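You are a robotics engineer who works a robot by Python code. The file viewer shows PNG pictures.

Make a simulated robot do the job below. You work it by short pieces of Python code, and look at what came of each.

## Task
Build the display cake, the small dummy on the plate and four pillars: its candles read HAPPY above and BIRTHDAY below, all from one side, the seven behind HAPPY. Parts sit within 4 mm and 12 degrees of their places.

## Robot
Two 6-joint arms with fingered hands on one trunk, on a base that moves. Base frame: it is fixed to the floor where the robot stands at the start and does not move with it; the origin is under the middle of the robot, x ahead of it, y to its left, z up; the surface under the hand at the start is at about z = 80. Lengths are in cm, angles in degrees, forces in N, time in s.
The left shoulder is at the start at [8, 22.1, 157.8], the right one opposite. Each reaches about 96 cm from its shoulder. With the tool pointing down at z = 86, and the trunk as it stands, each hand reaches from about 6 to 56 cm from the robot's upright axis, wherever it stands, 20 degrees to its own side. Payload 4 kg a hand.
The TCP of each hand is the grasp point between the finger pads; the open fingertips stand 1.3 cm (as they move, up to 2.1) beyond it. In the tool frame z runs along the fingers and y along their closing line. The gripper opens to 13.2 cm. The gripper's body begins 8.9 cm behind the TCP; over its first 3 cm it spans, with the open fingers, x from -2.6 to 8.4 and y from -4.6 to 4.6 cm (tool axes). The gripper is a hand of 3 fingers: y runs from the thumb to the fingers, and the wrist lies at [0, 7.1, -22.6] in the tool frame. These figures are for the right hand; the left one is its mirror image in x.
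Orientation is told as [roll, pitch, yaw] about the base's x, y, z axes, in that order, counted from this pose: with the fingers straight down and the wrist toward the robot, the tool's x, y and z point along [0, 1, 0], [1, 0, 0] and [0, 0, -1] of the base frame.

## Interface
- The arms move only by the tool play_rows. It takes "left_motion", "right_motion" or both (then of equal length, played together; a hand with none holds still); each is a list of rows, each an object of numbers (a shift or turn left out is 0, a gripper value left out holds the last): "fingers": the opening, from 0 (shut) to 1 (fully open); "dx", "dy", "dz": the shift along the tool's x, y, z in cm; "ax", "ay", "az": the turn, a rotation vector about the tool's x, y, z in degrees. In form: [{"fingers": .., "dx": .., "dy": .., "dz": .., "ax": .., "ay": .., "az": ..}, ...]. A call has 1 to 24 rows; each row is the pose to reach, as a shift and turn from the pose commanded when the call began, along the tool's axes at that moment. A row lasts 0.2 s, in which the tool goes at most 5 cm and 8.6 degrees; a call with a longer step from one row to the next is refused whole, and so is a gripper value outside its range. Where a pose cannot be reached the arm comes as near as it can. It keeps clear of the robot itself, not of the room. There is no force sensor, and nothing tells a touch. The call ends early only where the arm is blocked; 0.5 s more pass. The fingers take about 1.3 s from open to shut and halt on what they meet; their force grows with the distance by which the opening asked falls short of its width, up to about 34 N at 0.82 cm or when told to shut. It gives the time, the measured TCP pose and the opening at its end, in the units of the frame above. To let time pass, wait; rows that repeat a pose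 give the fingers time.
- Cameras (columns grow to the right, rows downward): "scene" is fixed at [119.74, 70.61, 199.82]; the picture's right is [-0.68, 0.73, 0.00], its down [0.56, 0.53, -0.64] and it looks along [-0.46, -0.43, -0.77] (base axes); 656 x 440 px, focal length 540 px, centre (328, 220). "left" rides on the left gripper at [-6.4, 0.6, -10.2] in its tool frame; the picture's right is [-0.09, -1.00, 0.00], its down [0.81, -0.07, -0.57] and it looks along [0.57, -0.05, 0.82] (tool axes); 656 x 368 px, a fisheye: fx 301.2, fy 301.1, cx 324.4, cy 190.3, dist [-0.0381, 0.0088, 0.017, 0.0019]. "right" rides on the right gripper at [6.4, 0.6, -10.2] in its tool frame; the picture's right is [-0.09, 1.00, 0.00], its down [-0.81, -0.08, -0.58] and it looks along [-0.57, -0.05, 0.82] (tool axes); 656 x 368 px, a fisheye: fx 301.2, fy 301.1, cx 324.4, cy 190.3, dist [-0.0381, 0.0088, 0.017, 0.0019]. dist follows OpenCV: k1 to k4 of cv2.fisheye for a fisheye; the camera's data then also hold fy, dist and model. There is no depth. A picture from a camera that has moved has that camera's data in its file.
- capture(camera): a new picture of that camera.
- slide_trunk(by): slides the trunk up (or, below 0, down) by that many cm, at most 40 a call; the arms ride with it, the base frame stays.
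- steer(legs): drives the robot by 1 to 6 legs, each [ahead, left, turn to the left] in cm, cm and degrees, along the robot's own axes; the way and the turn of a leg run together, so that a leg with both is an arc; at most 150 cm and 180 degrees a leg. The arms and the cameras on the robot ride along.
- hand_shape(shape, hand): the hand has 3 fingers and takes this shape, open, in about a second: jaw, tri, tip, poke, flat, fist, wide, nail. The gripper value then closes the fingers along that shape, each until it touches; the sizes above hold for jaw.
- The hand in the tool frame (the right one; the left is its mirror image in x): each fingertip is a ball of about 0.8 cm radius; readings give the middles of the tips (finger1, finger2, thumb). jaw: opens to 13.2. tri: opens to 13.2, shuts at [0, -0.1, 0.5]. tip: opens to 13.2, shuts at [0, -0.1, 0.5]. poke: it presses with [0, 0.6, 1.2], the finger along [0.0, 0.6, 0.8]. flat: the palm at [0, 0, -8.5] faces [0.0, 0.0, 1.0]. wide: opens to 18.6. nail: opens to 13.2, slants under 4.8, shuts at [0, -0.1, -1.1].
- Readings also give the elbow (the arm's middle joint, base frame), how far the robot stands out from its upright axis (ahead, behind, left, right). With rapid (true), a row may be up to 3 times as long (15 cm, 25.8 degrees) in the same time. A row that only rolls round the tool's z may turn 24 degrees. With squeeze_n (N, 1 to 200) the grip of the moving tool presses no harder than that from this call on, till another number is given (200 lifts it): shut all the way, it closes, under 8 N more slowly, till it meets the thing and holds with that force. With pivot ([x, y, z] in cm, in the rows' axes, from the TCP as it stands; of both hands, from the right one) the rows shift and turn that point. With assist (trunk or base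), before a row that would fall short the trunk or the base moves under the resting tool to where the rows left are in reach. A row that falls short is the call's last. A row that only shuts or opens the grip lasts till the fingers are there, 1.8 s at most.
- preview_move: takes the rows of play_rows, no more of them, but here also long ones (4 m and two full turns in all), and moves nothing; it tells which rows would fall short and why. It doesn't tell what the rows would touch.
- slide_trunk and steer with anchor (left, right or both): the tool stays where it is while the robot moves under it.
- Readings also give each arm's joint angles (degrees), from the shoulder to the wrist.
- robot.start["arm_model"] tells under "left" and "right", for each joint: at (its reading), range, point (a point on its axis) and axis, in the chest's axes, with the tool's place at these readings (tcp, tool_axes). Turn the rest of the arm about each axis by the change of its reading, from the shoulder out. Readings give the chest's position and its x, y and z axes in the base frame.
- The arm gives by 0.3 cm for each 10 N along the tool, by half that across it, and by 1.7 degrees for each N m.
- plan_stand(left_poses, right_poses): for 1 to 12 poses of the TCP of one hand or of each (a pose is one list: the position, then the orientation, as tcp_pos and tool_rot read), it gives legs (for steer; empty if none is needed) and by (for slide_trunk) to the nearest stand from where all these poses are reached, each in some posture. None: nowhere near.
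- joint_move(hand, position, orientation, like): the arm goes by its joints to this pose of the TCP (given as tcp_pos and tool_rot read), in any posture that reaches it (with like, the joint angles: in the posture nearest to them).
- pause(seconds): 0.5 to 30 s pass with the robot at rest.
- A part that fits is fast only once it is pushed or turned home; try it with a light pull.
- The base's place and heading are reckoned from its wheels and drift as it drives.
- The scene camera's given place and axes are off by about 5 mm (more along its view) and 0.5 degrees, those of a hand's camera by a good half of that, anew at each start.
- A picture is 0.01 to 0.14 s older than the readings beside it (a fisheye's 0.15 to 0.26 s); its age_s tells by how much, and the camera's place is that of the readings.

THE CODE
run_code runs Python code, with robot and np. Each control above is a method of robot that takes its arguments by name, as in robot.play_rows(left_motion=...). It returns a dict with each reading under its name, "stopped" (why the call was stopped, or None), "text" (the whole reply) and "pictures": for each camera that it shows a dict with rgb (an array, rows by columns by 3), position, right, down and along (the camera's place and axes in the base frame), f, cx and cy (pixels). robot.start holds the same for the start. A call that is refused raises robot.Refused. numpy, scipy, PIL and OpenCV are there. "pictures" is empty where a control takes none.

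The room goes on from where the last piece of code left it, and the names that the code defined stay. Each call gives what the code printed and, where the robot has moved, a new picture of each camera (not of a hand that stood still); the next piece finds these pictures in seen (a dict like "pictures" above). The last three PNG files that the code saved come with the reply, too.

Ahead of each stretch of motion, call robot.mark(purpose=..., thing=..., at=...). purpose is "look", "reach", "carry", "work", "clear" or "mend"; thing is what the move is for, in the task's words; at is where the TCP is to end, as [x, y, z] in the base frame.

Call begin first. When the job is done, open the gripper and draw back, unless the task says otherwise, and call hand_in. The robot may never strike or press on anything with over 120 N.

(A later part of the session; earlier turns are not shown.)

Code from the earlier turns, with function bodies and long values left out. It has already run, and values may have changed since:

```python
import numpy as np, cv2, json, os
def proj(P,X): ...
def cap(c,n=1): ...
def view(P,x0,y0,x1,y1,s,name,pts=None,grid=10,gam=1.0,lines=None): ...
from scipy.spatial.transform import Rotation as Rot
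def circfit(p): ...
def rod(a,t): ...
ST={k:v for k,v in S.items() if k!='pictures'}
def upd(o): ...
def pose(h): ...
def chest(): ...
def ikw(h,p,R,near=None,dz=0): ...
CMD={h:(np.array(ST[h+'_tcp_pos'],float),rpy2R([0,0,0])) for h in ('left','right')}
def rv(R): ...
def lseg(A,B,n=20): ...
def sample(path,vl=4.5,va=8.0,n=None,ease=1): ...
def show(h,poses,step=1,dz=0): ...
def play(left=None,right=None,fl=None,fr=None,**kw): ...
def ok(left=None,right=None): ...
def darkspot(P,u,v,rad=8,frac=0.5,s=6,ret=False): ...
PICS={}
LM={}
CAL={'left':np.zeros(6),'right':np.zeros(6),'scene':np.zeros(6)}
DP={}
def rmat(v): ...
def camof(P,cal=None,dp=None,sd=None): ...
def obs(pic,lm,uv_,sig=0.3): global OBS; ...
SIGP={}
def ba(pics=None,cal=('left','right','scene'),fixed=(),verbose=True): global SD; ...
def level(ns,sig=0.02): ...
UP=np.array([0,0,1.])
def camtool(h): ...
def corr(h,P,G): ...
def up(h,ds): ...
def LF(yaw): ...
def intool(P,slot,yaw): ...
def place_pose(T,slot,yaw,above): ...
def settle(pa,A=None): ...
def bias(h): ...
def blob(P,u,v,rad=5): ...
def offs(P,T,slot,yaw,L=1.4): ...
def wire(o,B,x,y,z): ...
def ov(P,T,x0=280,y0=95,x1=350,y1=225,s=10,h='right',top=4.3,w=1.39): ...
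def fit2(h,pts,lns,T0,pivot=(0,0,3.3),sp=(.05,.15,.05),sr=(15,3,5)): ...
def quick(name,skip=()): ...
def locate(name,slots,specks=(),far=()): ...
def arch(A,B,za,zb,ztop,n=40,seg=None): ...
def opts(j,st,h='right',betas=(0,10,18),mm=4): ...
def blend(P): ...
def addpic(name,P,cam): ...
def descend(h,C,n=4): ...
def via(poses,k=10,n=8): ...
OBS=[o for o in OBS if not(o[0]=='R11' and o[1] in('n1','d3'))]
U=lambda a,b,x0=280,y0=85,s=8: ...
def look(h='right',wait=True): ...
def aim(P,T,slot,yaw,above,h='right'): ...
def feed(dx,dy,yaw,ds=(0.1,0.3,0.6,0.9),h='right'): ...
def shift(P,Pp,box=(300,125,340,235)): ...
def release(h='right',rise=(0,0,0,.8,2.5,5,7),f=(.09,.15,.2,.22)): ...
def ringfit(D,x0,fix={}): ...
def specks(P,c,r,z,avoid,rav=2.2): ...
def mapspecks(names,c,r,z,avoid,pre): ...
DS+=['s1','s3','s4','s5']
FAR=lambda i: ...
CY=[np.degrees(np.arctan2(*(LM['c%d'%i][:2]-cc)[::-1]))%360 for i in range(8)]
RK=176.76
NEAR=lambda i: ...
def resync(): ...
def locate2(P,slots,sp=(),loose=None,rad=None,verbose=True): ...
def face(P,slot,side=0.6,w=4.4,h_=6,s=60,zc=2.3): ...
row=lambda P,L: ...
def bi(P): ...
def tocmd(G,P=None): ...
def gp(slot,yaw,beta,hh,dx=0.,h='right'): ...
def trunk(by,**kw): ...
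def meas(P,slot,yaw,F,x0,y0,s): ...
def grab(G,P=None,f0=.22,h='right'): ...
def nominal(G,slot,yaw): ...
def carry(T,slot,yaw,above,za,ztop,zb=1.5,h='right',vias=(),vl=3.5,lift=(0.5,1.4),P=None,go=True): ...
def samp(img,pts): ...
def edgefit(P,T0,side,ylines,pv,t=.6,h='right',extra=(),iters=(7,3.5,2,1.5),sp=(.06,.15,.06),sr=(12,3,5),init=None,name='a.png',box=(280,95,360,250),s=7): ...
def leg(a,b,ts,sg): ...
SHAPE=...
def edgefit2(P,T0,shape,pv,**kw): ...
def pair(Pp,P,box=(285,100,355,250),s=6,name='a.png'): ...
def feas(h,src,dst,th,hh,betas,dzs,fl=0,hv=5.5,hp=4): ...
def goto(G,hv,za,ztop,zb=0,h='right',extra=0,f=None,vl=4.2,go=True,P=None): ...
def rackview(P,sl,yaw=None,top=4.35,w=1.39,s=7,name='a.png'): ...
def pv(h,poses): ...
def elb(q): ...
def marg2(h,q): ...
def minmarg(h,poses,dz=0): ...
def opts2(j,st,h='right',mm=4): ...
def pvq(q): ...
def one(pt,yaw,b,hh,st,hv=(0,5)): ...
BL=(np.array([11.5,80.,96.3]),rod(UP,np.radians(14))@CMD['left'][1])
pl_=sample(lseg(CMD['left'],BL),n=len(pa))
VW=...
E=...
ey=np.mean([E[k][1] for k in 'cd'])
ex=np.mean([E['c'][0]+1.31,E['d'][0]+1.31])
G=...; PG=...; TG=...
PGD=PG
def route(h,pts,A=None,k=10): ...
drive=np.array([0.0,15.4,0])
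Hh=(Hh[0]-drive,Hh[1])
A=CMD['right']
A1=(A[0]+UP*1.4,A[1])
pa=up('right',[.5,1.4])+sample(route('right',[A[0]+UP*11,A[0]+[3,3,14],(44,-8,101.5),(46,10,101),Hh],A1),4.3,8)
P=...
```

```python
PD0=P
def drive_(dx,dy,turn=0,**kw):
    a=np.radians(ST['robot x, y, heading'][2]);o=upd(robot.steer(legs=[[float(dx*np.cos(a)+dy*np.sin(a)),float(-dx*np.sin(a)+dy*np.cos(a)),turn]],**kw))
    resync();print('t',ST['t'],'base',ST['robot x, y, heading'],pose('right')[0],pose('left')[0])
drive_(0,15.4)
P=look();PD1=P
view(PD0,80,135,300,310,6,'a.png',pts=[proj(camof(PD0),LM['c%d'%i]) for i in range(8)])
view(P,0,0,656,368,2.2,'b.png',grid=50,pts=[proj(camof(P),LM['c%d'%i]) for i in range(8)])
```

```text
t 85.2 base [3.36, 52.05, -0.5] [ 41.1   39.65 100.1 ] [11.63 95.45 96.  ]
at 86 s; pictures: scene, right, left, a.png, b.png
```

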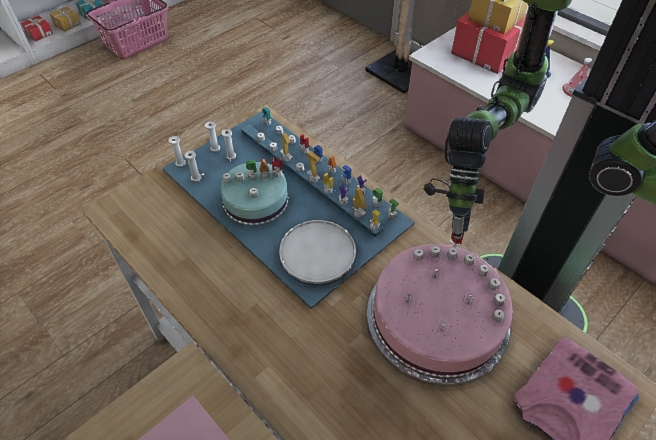

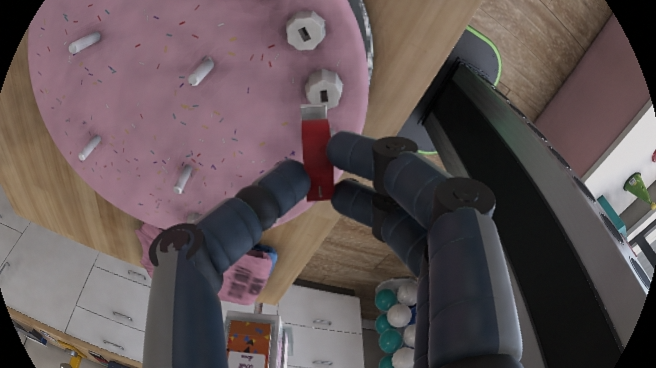

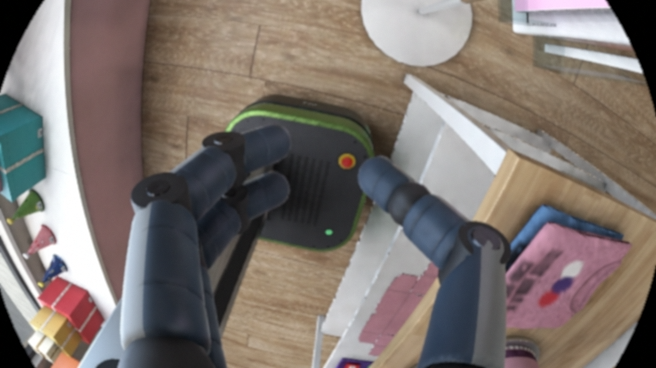

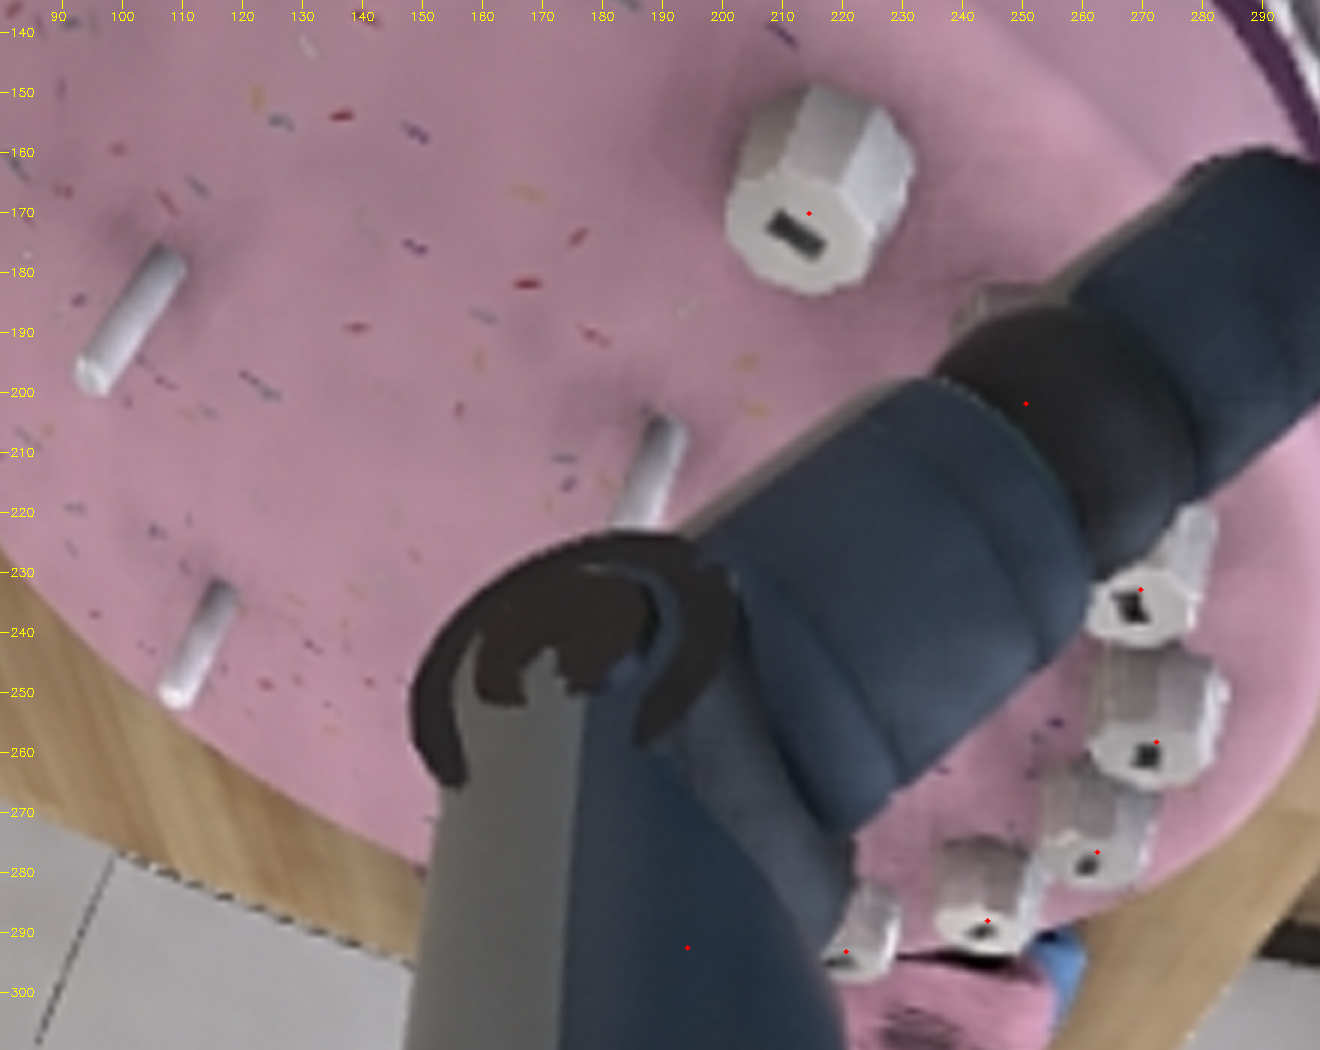

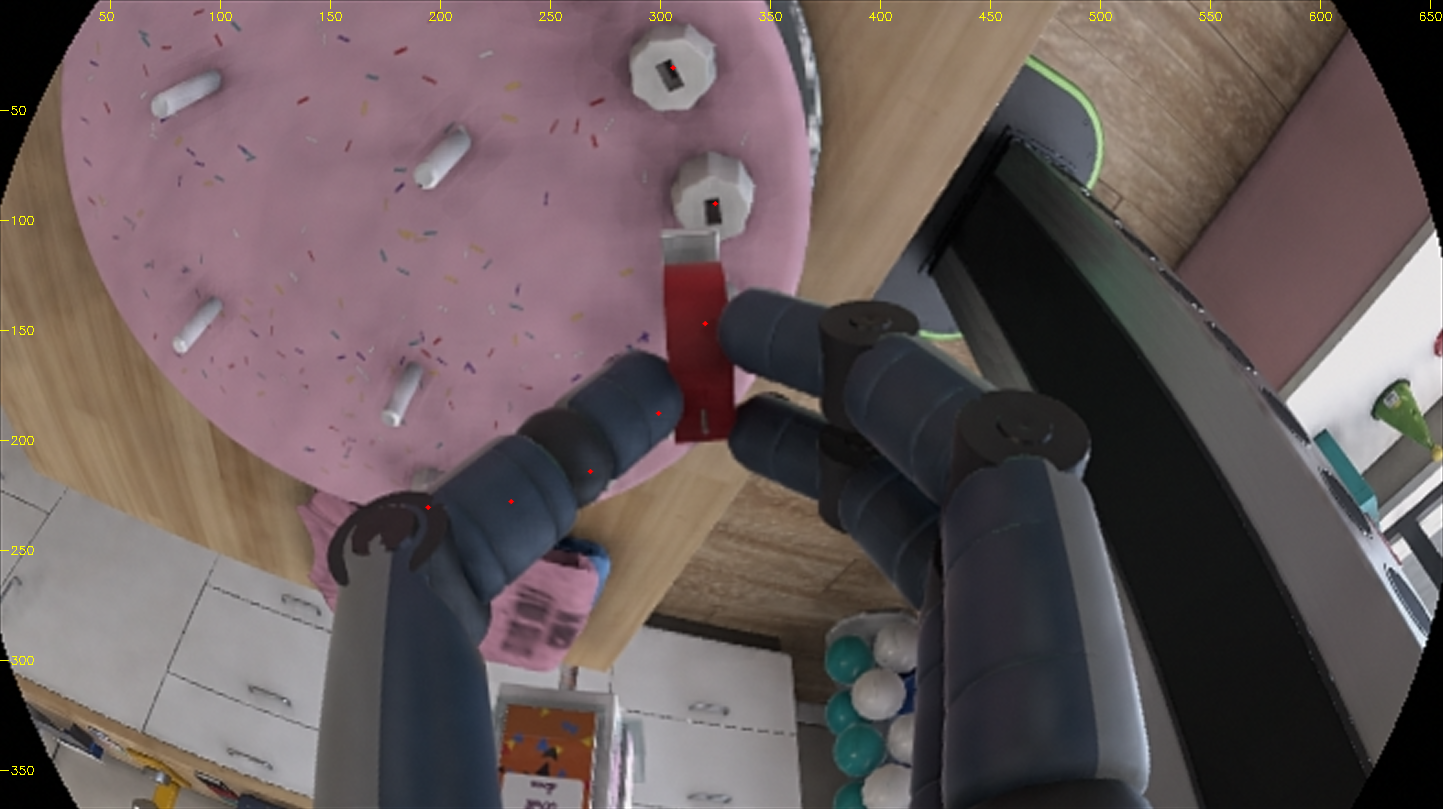

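```python
OFF=np.array([-0.03,-0.15,0.0])
for k_,P_ in PICS.items():
    if P_['cam']=='right' and int(k_[1:])>=19 and not P_.get('off'):
        P_['position']=P_['position']+OFF;DP[k_][:3]-=OFF;P_['off']=True;SIGP[k_]=np.array([.07,.07,.06,.08,.08,.12])
DP[PD0['name']][:]=0;DP[PD1['name']][:]=0
SIGP[PD1['name']]=np.array([.2,.2,.06,.08,.08,.25])
_addpic3=addpic
def addpic(name,P,cam):
    _addpic3(name,P,cam)
    if cam!='scene': P['position']=P['position']+OFF;P['off']=True
    return P
n0,n1_=PD0['name'],PD1['name']
for n_,u,v,r in (('c7',212.2,173.8,9),('c5',268.2,236,5),('c4',270.6,260.4,5),('c3',260.8,278.8,4),('c2',243.3,289.8,4)): obs(n0,n_,darkspot(PD0,u,v,r),.3)
for n_,u,v,r in (('c6',304,34,11),('c5',324,96,10)): obs(n1_,n_,darkspot(PD1,u,v,r),.25)
S4=addpic('S4',cap('scene',8),'scene')
for i in range(8):
    obs('S4','c%d'%i,darkspot(S4,*proj(camof(S4),LM['c%d'%i]),3),.2)
ba(verbose=False)
for i in (0,5,7):print(LM['c%d'%i],SD['L','c%d'%i])
cc,cr,_=circfit([LM['c%d'%i] for i in range(8)]);print(cc,cr)
zc=LM['c5'][2]-1.67
A_=specks(PD0,cc,15.2,zc,[LM['c%d'%i] for i in range(8)]);B_=specks(PD1,cc,15.2,zc,[LM['c%d'%i] for i in range(8)]);print(len(A_),len(B_))
CS=[]
for X,u in B_:
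    d=np.array([np.linalg.norm(X-Y) for Y,_ in A_])
    if np.sort(d)[0]<0.22 and np.sort(d)[1]>0.45:
        nm='u%d'%len(CS);LM[nm]=X.copy();CS.append(nm);obs(n1_,nm,u,.35);obs(n0,nm,A_[d.argmin()][1],.35)
print(len(CS));level(list(CS),.03)
ba(verbose=False);print([(k,DP[k]) for k in (n0,n1_)],CAL)
for i in (0,5,7):print(LM['c%d'%i],SD['L','c%d'%i])
print(np.mean([LM[k][2] for k in CS]),np.mean([LM[k][2] for k in DS]),LM['d0'])
SHAPE['D']=None
view(PD1,285,80,355,215,9,'a.png',gam=.8)
```

```text
[48.45 57.19 91.32] [0.1  0.13 0.15]
[41.07 39.44 91.32] [0.08 0.09 0.15]
[47.16 33.46 91.32] [0.07 0.08 0.15]
[52.57 45.07] 12.802609451258384
23 60
11
[('R27', array([-0.  , -0.01,  0.  ,  0.01,  0.  ,  0.01])), ('R28', array([ 0.06,  0.01, -0.01, -0.  , -0.01, -0.05]))] {'left': array([ 0.03,  0.03, -0.16,  0.02, -0.03,  0.05]), 'right': array([ 0.14, -0.23, -0.11,  0.05, -0.02,  0.09]), 'scene': array([-0.07,  0.21,  0.07, -0.14,  0.12,  0.01])}
[48.45 57.19 91.32] [0.1  0.13 0.15]
[41.06 39.44 91.32] [0.08 0.09 0.15]
[47.16 33.46 91.32] [0.07 0.08 0.15]
89.64004556012645 87.85511184013711 [ 50.49 -14.13  89.52]
at 86 s; pictures: a.png
```

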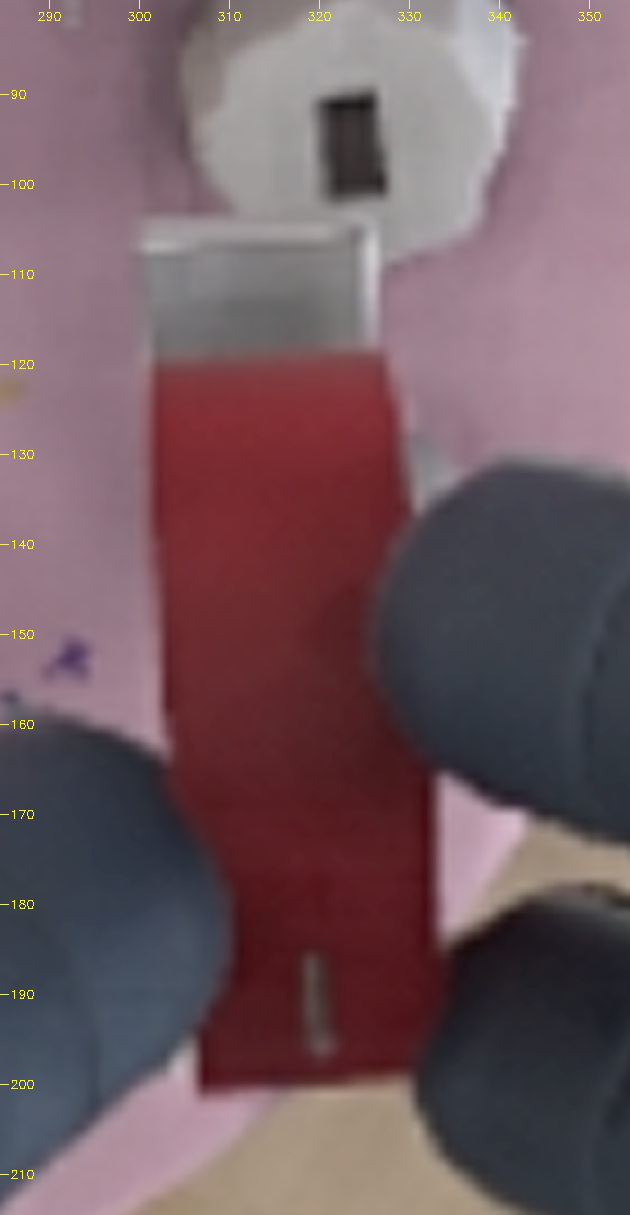

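```python
cc,cr,_=circfit([LM['c%d'%i] for i in range(8)]);CY=[np.degrees(np.arctan2(*(LM['c%d'%i][:2]-cc)[::-1]))%360 for i in range(8)];print(np.round(CY,1))
def dens(poly,step=.22):
    poly=np.array(poly,float);d=np.r_[0,np.cumsum(np.linalg.norm(np.diff(poly,axis=0),axis=1))];t=np.arange(0,d[-1]+1e-6,step)
    return np.c_[np.interp(t,d,poly[:,0]),np.interp(t,d,poly[:,1])]
def sides(T,polys,exl,exr,h='right'):
    Q=camtool(h);out=[]
    for poly in polys:
        for a,b in dens(poly):
            for sg,ex in ((1,exl),(-1,exr)):
                v=proj(Q,T[0]+T[1]@[a,sg*.6,b])[1]
                if not any(lo<=v<=hi for lo,hi in ex): out.append((a,b,sg))
    return out
TG=intool(PGD,NEAR(2),RK);print(TG[0])
Dpoly=[[(1.33,1.9),(1.38,2.4),(1.3,3.0),(1.0,3.6),(.5,4.1),(-.1,4.36),(-1.1,4.38)]]
shp=(sides(TG,Dpoly,[(158,196)],[(132,168),(183,210)]),[(1.22,1.55,1),(-1.36,4.25,-1)])
ex=[((1.39,.64,.3),(300.5,106.8),.4,1.),((1.39,-.64,.3),(326.4,105.2),.4,1.),((-.4,0,5.0),(320.4,196),.35,2.)]
TD=edgefit(PD1,TG,*shp,(0,0,4.0),t=.612,extra=ex,box=(285,90,355,215),s=8,sp=(.05,.15,.05),iters=(4,2.5,1.5,1.5));offs(PD1,TD,LM['c5'],CY[5])
```

```text
[108.8 128.2 147.7 167.2 186.6 206.1 225.6 245. ]
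[ 0.72 -0.19  4.42]
fit [-0.09 -0.05 -0.13  3.1   3.2  -3.78  0.77  0.51] tip sd [0.07 0.03 0.06] used 31 / 31 side res [-0.1 -0.2 -0.1 -0.4 -0.1 -0.2 -0.1 -0.2 -0.1 -0.2 -0.1 -0.4 -0.  -0.3 -0.4 -0.3 -0.3 -0.4 -0.1]
base [0.02 0.52 3.96] tip [-0.05  0.61  2.57] turn [ 3.68  3.12 -3.97]
at 86 s; pictures: a.png
```

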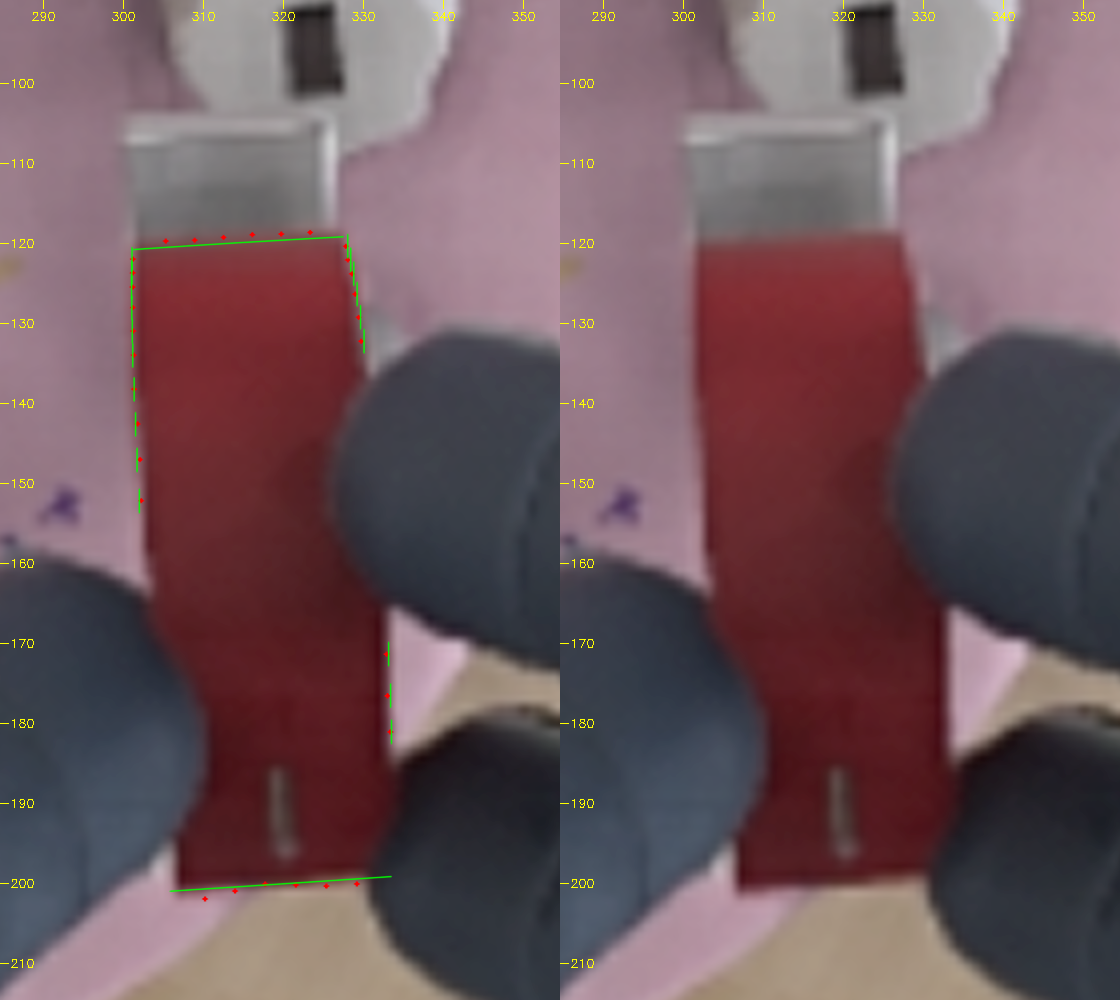

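```python
exg=[((1.39,.64,.3),(302.8,104),.4,1.),((1.39,-.64,.3),(328.8,102.2),.4,1.),((-.4,0,5.0),(319.8,195),.35,2.)]
T_=edgefit(PGD,TG,*shp,(0,0,4.0),t=.603,extra=exg,name=None,sp=(.05,.15,.05),iters=(4,2.5,1.5,1.5))
print('grasp fit against known',TG[1].T@(T_[0]-TG[0]),rv(TG[1].T@T_[1]))
TD=edgefit(PD1,TG,*shp,(0,0,4.0),t=.603,extra=ex,name=None,sp=(.05,.15,.05),iters=(4,2.5,1.5,1.5));offs(PD1,TD,LM['c5'],CY[5])
print('held against known',TG[1].T@(TD[0]-TG[0]),rv(TG[1].T@TD[1]))
```

```text
fit [-0.02 -0.07 -0.07  1.01  1.26 -2.86  0.46  0.2 ] tip sd [0.07 0.03 0.04] used 27 / 31 side res [-0.1 -0.2 -0.1 -0.1 -0.1 -0.2 -0.1 -0.1  0.1 -0.1  0.  -0.2 -0.1 -0.3 -0.1 -0.   0.  -0.1 -0.1]
grasp fit against known [-0.1   0.   -0.06] [ 1.01  1.26 -2.86]
fit [-0.05 -0.05 -0.07  2.95  3.19 -3.43  0.65  0.21] tip sd [0.07 0.03 0.04] used 31 / 31 side res [-0.1 -0.1 -0.1 -0.3 -0.1 -0.1  0.  -0.1 -0.1 -0.1 -0.1 -0.3  0.  -0.1 -0.2 -0.2 -0.1 -0.4 -0.1]
base [0.06 0.5  4.02] tip [-0.02  0.59  2.63] turn [ 3.53  3.11 -3.62]
held against known [-0.27  0.16 -0.06] [ 2.95  3.19 -3.43]
at 86 s; pictures: none, as the robot has not moved
```

```python
def adj(T,d=(0,0,0),r=(0,0,0)): return T[0]+T[1]@np.array(d,float),T[1]@rmat(np.radians(np.array(r,float)))
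TD=adj(TD,(.06,0,.05),(0,-.8,0))
C=corr('right',PD1,place_pose(TD,LM['c5'],CY[5],0));print(ikw('right',*C))
aim(PD1,TD,LM['c5'],CY[5],2.1)
P=look();locate2(P,['c6'],CS,.12);LAST=P
CS+=mapspecks([n1_,P['name']],cc,15,np.mean([LM[k][2] for k in CS]),[LM['c%d'%i] for i in range(8)],'u');print(len(CS))
offs(P,TD,LM['c5'],CY[5]);pair(PD1,P,(285,85,355,215),7)
```

```text
[-11.31 -17.44 121.99  15.99 -71.15 162.87]
move [-0.32  0.16 -1.95] [-3.62  2.13  3.64]
right t 87.5 at [40.91 39.37 97.94] [-5.6, -3.2, -150.7] err [ 0.13 -0.44 -0.21] [ 0.13 -0.01 -0.29] gap 0.82 q [-10. -18. 126.  16. -74. 163.] chest [3.42, 52.3, 150.78]
R29 specks 8 marks 9 rms 0.06 DP [ 0.05 -0.02 -0.03 -0.02 -0.02  0.04] sd [0.03 0.03 0.04]
54
base [0.19 0.   2.01] tip [0.2  0.01 0.61] turn [ 0.04 -0.1  -0.22]
at 88 s; pictures: scene, right, a.png
```

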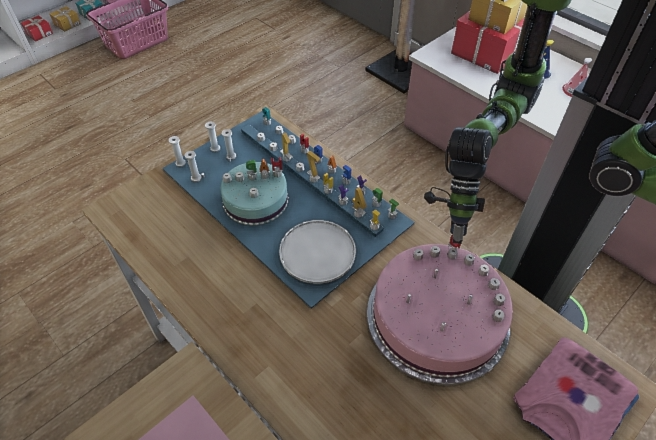

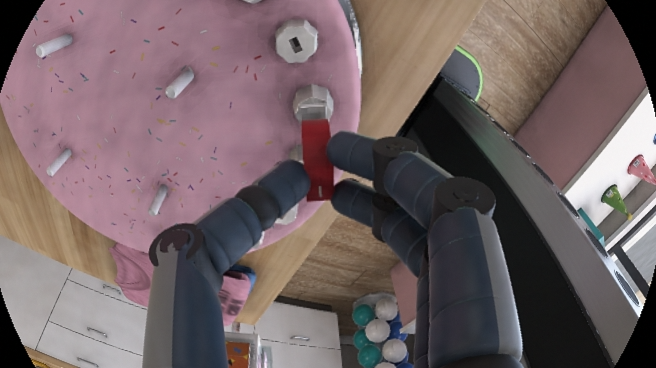

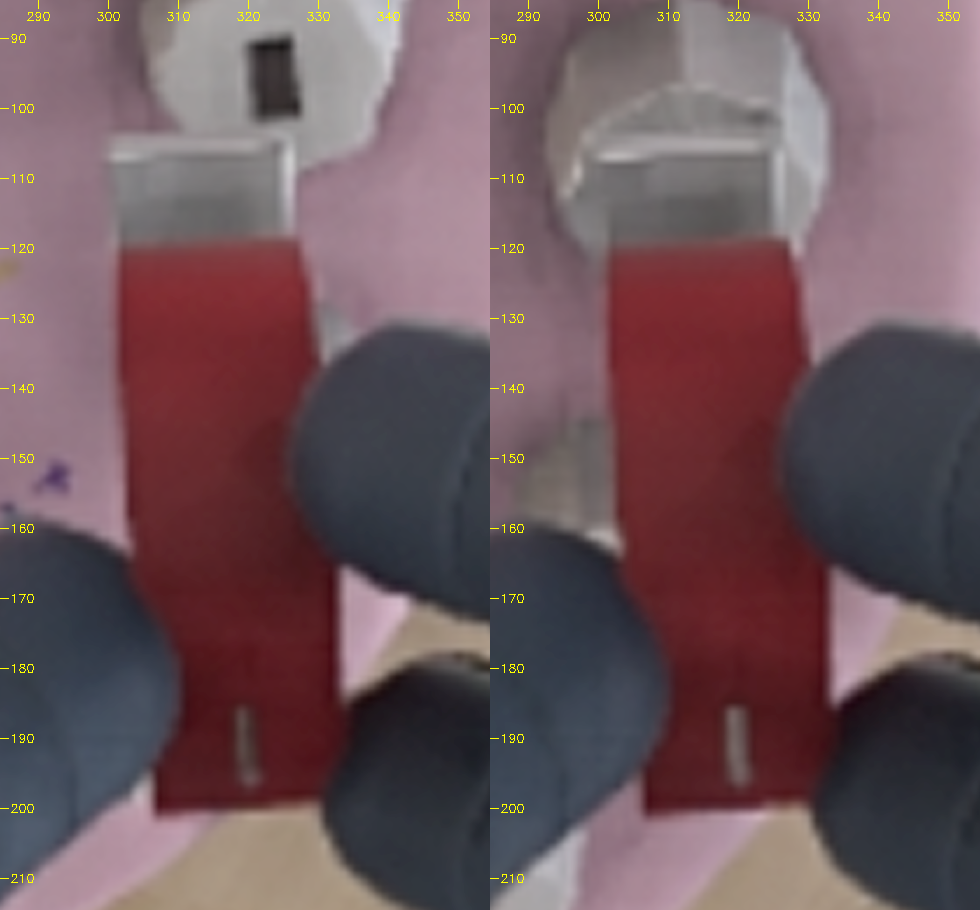

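```python
Pp=P
feed(-0.16,0.0,CY[5],(0.05,.25,.55,.85,1.15))
P=look();locate2(P,['c6'],CS,.12);LAST=P;offs(P,TD,LM['c5'],CY[5]);pair(Pp,P,(285,85,355,215),7)
```

```text
right t 89.3 at [40.86 39.75 96.86] [-5.6, -3.3, -150.6] err [ 0.15 -0.21 -0.14] [ 0.08  0.08 -0.19] gap 0.82 q [-11. -18. 124.  16. -72. 163.] chest [3.42, 52.3, 150.78]
  res R30 u8 [1.32 1.33]
R30 specks 46 marks 47 rms 0.14 DP [-0.05 -0.05  0.03 -0.06 -0.05  0.04] sd [0.02 0.02 0.02]
base [-0.1   0.07  0.92] tip [-0.1   0.07 -0.48] turn [ 0.   -0.11 -0.21]
at 90 s; pictures: scene, right, a.png
```

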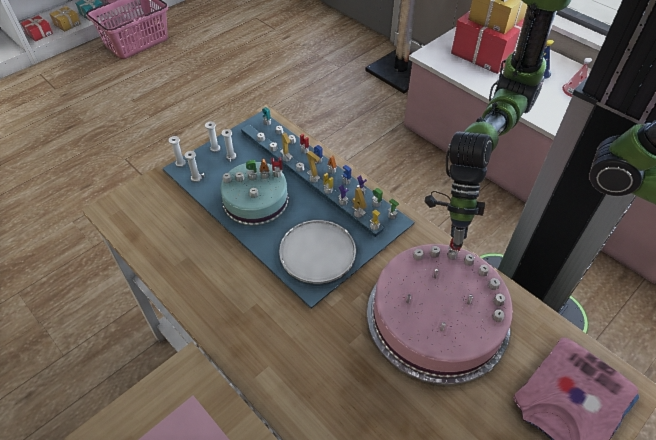

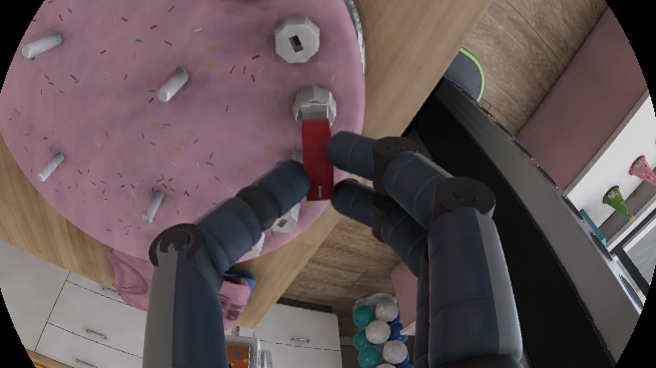

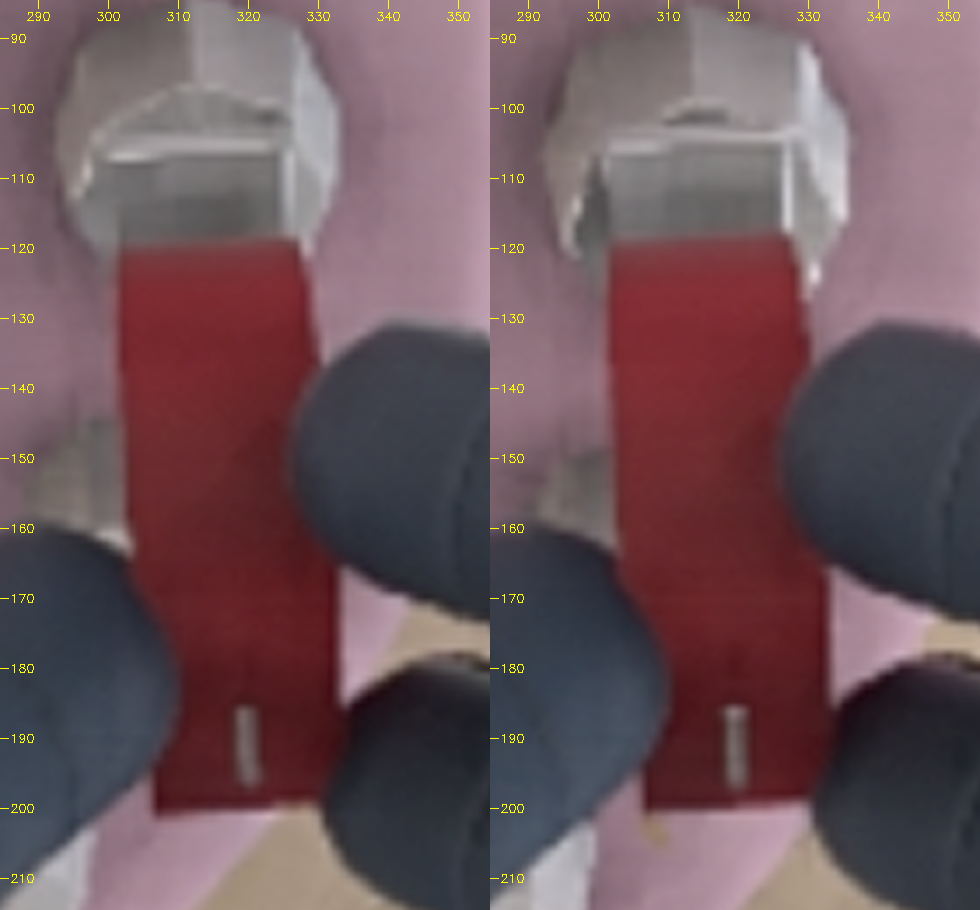

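```python
def home(dx,dy,yaw,d,thing,f=(.1,.16,.2)):
    feed(dx,dy,yaw,(d*.33,d*.66,d*.92,d))
    robot.mark(purpose='clear',thing=thing,at=[float(x) for x in CMD['right'][0]+UP*4])
    play(right=up('right',[0]*len(f)),fr=list(f))
def bulge(h,path,mm=5):
    sh=chest()[0][:2]+[7.5,-22.2 if h=='right' else 22.2];P0=np.array([p for p,_ in path]);d=np.r_[0,np.cumsum(np.linalg.norm(np.diff(P0[:,:2],axis=0),axis=1))];t=d/d[-1]
    mm=min(mm,minmarg(h,[path[0],path[-1]])[0]-.5);best_=None
    for b in (0,2,4,6,8,10,12,15):
        out=[]
        for (p,R),s in zip(path,t):
            e=(p[:2]-sh)/np.linalg.norm(p[:2]-sh);out.append((p+np.r_[e*b*np.sin(np.pi*s),0],R))
        m=minmarg(h,out)[0]
        if best_ is None or m>best_[0]: best_=(m,b,out)
        if m>=mm: break
    print('bulge',best_[1],'margin',best_[0]);return best_[2]
def goto(G,hv,za,ztop,zb=0,h='right',extra=0,f=None,vl=4.3,go=True,P=None):
    Hh=tocmd((G[0]+UP*(hv+extra),G[1]),P);pa=sample(bulge(h,arch(CMD[h],Hh,za,zb,ztop)),vl,8)
    if not go: show(h,pa);return pa
    if ok(**{h:pa}): return play(**{h:pa,'f'+h[0]:f})
    show(h,pa)
def carry(T,slot,yaw,above,za,ztop,zb=1.5,h='right',vl=4.0,lift=(0.5,1.4),P=None,go=True):
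    A=CMD[h];Hh=tocmd(place_pose(T,slot,yaw,above),P);A1=(A[0]+UP*lift[-1],A[1])
    pa=up(h,lift)+sample(bulge(h,arch(A1,Hh,za-lift[-1],zb,ztop)),vl,8)
    if not go: show(h,pa);return pa
    if ok(**{h:pa}): return play(**{h:pa})
    show(h,pa)
home(0.02,0,CY[5],1.0,'candle D')
G=gp(NEAR(7),RK,4,3.3,dx=-0.05)
robot.mark(purpose='reach',thing='candle Y',at=[float(x) for x in G[0]])
if goto(G,5.2,3.0,98.3,zb=4,f=.2):
    P=look();VW=rackview(P,NEAR(7))
```

```text
right t 91.0 at [40.77 39.62 95.95] [-5.6, -3.2, -150.7] err [ 0.05 -0.32 -0.05] [ 0.13 -0.01 -0.29] gap 0.82 q [-11. -18. 122.  16. -71. 163.] chest [3.39, 52.3, 150.79]
right t 92.6 at [40.81 39.69 95.73] [-5.6, -3.2, -150.7] err [ 0.09 -0.25 -0.27] [ 0.13 -0.01 -0.29] gap 2.52 q [-11. -18. 122.  16. -71. 163.] chest [3.42, 52.3, 150.78]
bulge 2 margin 8.0
right 11 rows (8.0, 0) every row is in reach
right t 95.3 at [34.29  4.33 91.53] [-4.1, 0.1, 177.2] err [ 0.06 -0.07 -0.23] [ 0.12 -0.15  0.24] gap 2.55 q [ 59. -10. 108.  35. -78. 124.] chest [3.43, 52.25, 150.79]
view origin 269 37 7
at 96 s; pictures: scene, right, a.png
```

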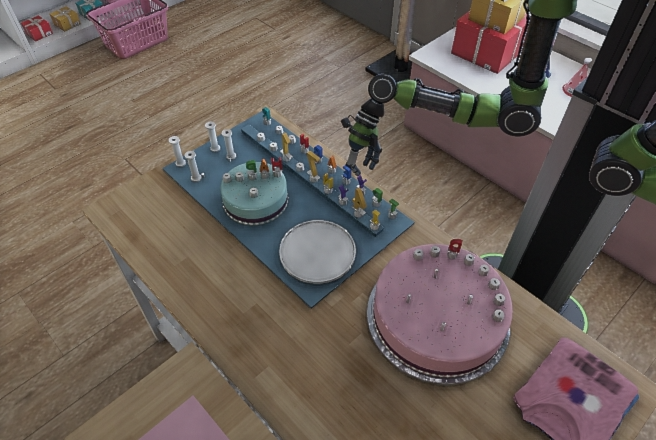

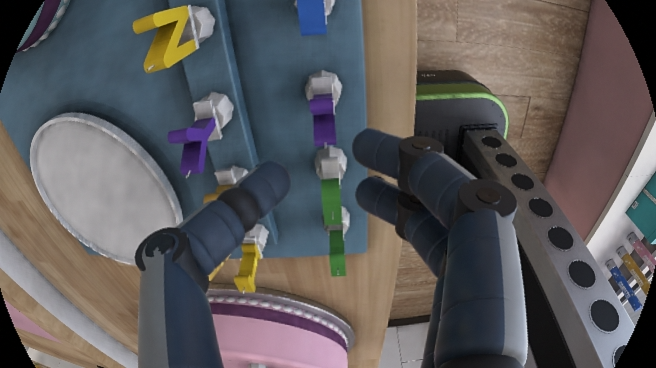

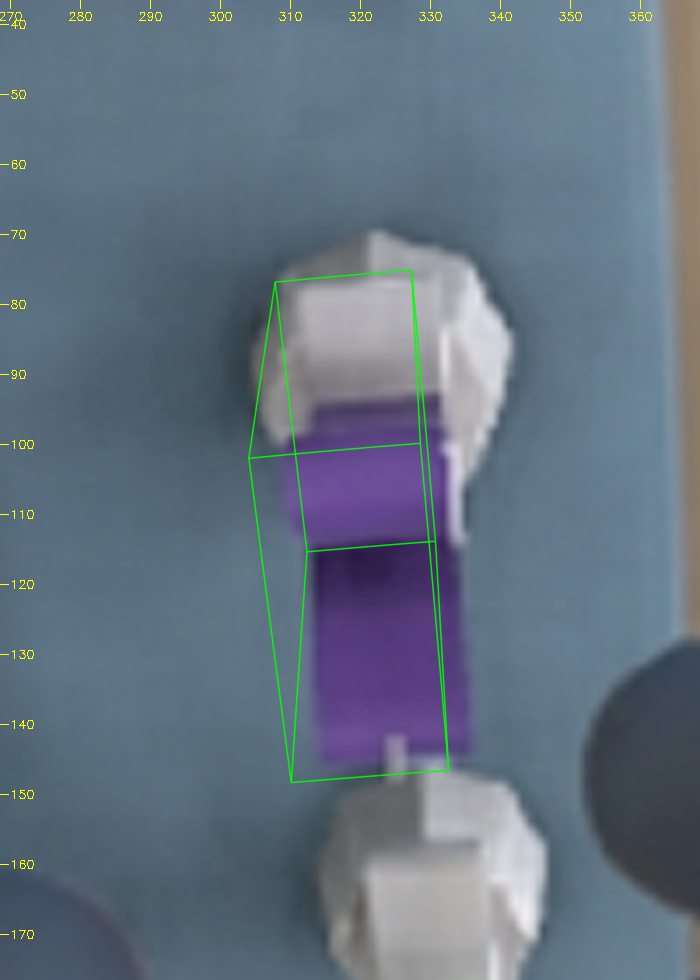

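```python
LAST=P;PH=P
E=meas(P,NEAR(7),RK,dict(a=((294,288),.3),b=((440,273),.3),s1=((312,404),.5),s2=((440,394),.5),c=((322,765),4.2),d=((472,751),4.2),k=((371,231),-1.65),w=((396,778),5.0)),*VW)
ey=np.mean([E[k][1] for k in ('a','b','s1','s2','c','d')]);ex=np.mean([E['c'][0]+1.35,E['d'][0]+1.35,E['a'][0]-1.39,E['b'][0]-1.39,E['k'][0]-1.35]);print(ex,ey)
if abs(ex)<.45 and abs(ey)<.45:
    sl=NEAR(7)+LF(RK)@[ex,ey,0];G=gp(sl,RK,4,3.3,dx=-.05)
    grab(G,f0=.2)
    PG=look(wait=False);TG=intool(PG,sl,RK);print(TG[0],nominal(G,sl,RK)[0])
    view(PG,280,85,360,225,7,'b.png',gam=.8)
```

```text
a [1.4  0.43 0.3 ]
b [ 1.43 -0.88  0.3 ]
s1 [0.32 0.37 0.5 ]
s2 [ 0.32 -0.79  0.5 ]
c [-1.35  0.37  4.2 ]
d [-1.32 -0.82  4.2 ]
k [ 1.33 -0.25 -1.65]
w [-1.04 -0.23  5.  ]
0.011550993253506548 -0.21709101373579298
right t 98.2 at [34.11  3.97 86.39] [-4.1, 0.0, 176.7] err [ 0.05 -0.19 -0.19] [ 0.13 -0.14  0.21] gap 0.88 q [ 60. -10.  99.  37. -71. 118.] chest [3.51, 52.16, 150.82]
[[1.2, 1.23, 0.42], [-1.25, 1.09, 0.46], [0.02, -1.34, 0.4]]
[ 0.09 -0.08  3.72] [ 0.28 -0.05  3.72]
at 98 s; pictures: scene, right, b.png
```

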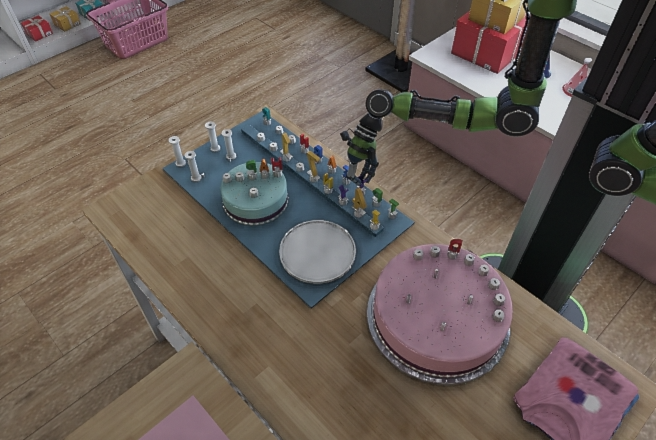

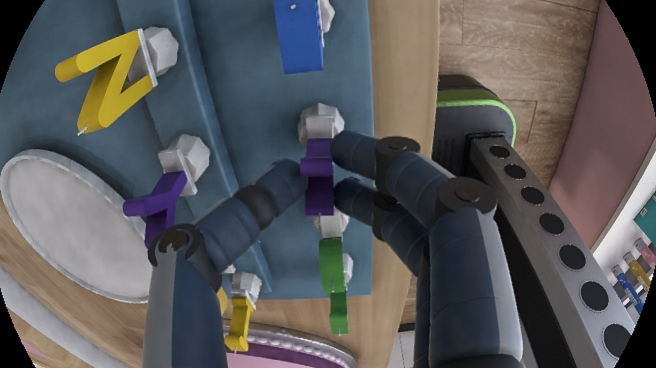

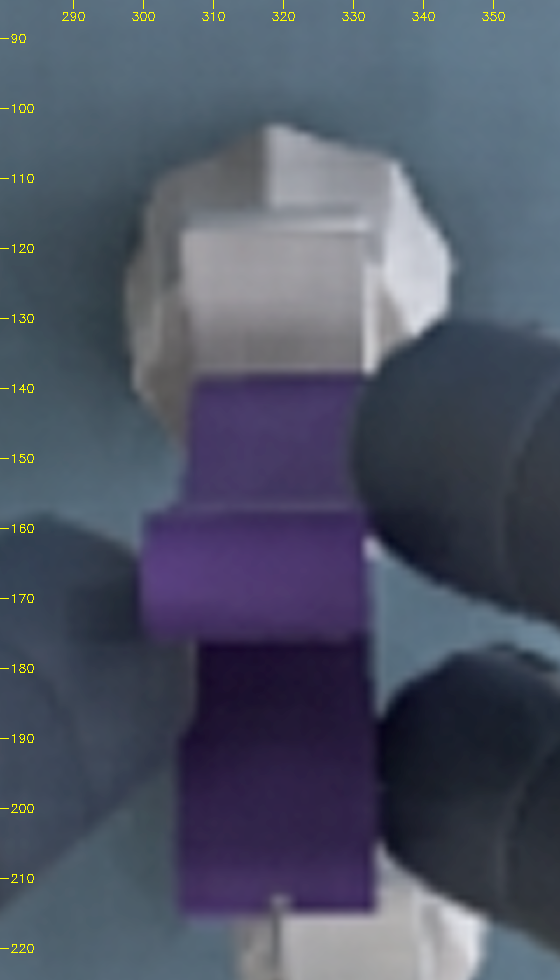

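```python
Ypoly=[[(.32,.75),(.32,1.7)],[(1.38,4.05),(1.25,4.28),(1.0,4.35)],[(-.35,3.5),(-.77,4.2),(-1.1,4.35)]]
Yl=[(.32,.5,1),(-1.34,4.2,-1)]
def barex(l,r,w=1.39,z=.3): return [((w,.645,z),l,.4,1.),((w,-.645,z),r,.4,1.)]
shp=(sides(TG,Ypoly,[(176,190)],[(134,162),(186,207)]),Yl)
TG1=edgefit(PG,TG,*shp,(0,0,3.3),t=.603,extra=barex((305.5,117.6),(332.5,116.6)),name='b.png',box=(285,100,355,230),s=7,sp=(.1,.15,.05),sr=(5,1,5),iters=(4,2.5,1.5,1.5))
print(TG1[0]);TGY=(TG1[0],TG[1]);PGY=PG
robot.mark(purpose='carry',thing='candle Y',at=[float(x) for x in LM['c7']+UP*3.7])
if carry(TGY,LM['c7'],CY[7],3.8,12.5,100,zb=0.5,P=PH):
    P=look();locate2(P,['c7'],CS,.15);LAST=P;offs(P,TGY,LM['c7'],CY[7]);pair(PG,P,(285,90,355,230),7)
```

```text
fit [ 0.02  0.05 -0.04 -1.19 -0.3  -2.96  0.17 -0.35] tip sd [0.05 0.01 0.04] used 29 / 29 side res [ 0.1  0.4  0.1 -0.1 -0.2 -0.   0.1  0.1  0.1  0.  -0.1 -0.1 -0.1 -0.4 -0.4  0.  -0.4]
[ 0.12 -0.06  3.76]
bulge 0 margin 17.7
right 15 rows (17.8, 13) every row is in reach
right t 101.9 at [47.09 33.06 99.23] [-4.3, 0.0, -115.1] err [ 0.03 -0.41  0.07] [0.16 0.05 0.14] gap 0.85 q [  6.  -4. 115.  39. -98. 120.] chest [3.43, 52.15, 150.79]
  res R33 c7 [-0.33  1.58]
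  res R33 c7 [-0.33  1.58]
R33 specks 38 marks 39 rms 0.25 DP [ 0.03  0.06 -0.12 -0.09 -0.1  -0.01] sd [0.03 0.02 0.03]
base [ 0.13 -0.35  3.85] tip [ 0.12 -0.35  2.45] turn [ 0.09  0.06 -0.22]
at 102 s; pictures: scene, right, b.png, a.png
```

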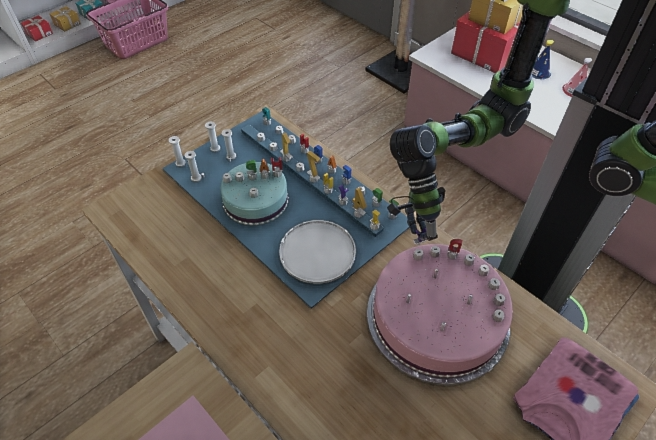

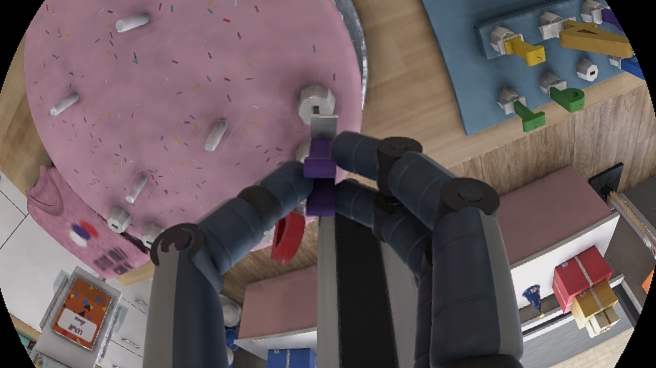

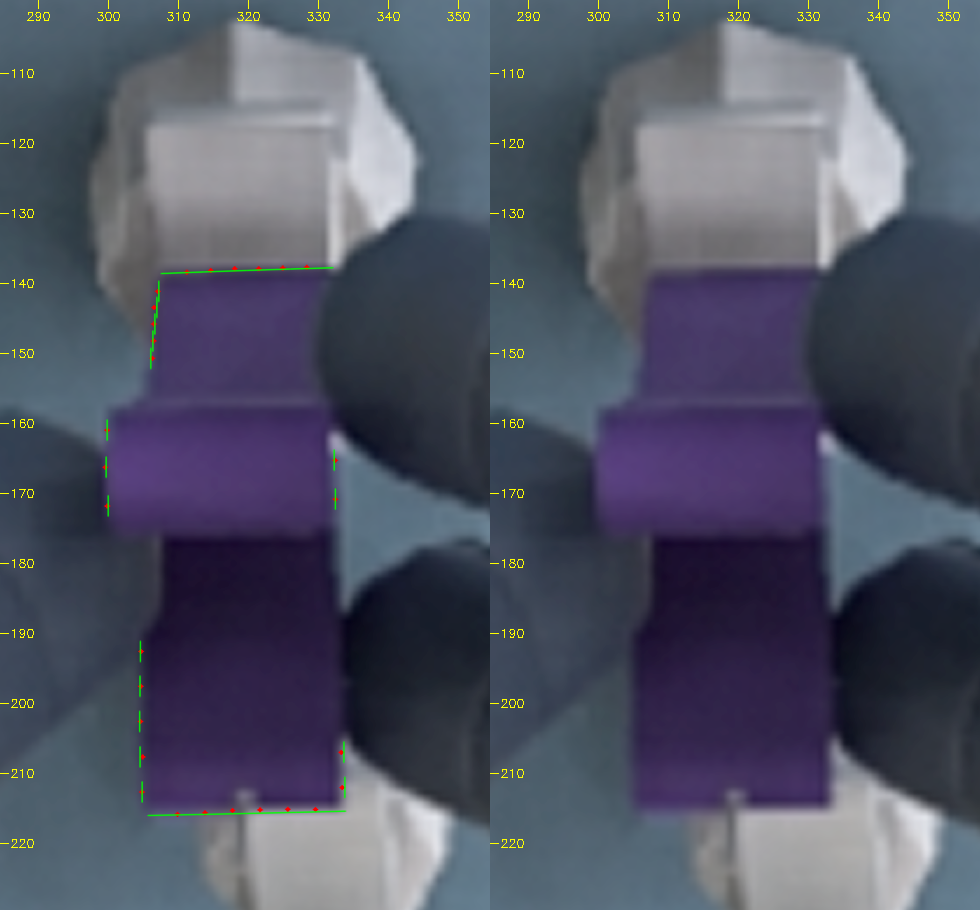

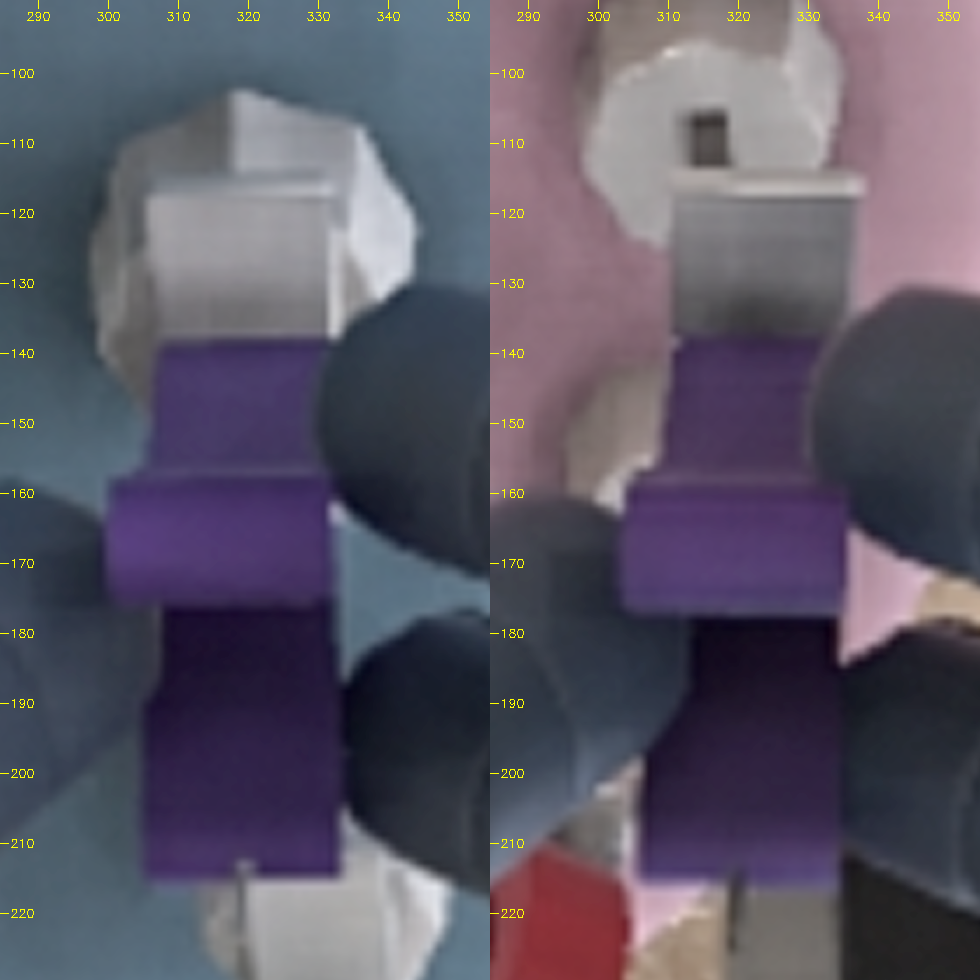

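```python
def drop(P,*ns): OBS[:]=[o for o in OBS if not(o[0]==P['name'] and o[1] in ns)]
drop(P,'c7');locate2(P,['c0'],CS,.15)
shp=(sides(TGY,Ypoly,[(176,200)],[(134,164)]),Yl)
TY=edgefit(P,TGY,*shp,(0,0,3.3),t=.603,extra=barex((310.2,117.5),(337.6,117.4)),name='b.png',box=(285,100,355,230),s=7,sp=(.05,.15,.05),iters=(5,3,1.5,1.5))
offs(P,TY,LM['c7'],CY[7])
```

```text
R33 specks 38 marks 39 rms 0.17 DP [ 0.06  0.02 -0.14 -0.01 -0.06  0.03] sd [0.03 0.02 0.03]
fit [-0.03 -0.03  0.02 -2.64 -0.67 -5.42  0.61  0.33] tip sd [0.07 0.01 0.04] used 30 / 30 side res [-0.  -0.  -0.   0.2  0.1 -0.1 -0.1  0.2  0.  -0.2  0.3 -0.1 -0.3 -0.1 -0.1  0.   0.2  0. ]
base [ 0.15 -0.54  3.87] tip [ 0.16 -0.6   2.47] turn [-2.5  -0.52 -5.6 ]
at 102 s; pictures: b.png
```

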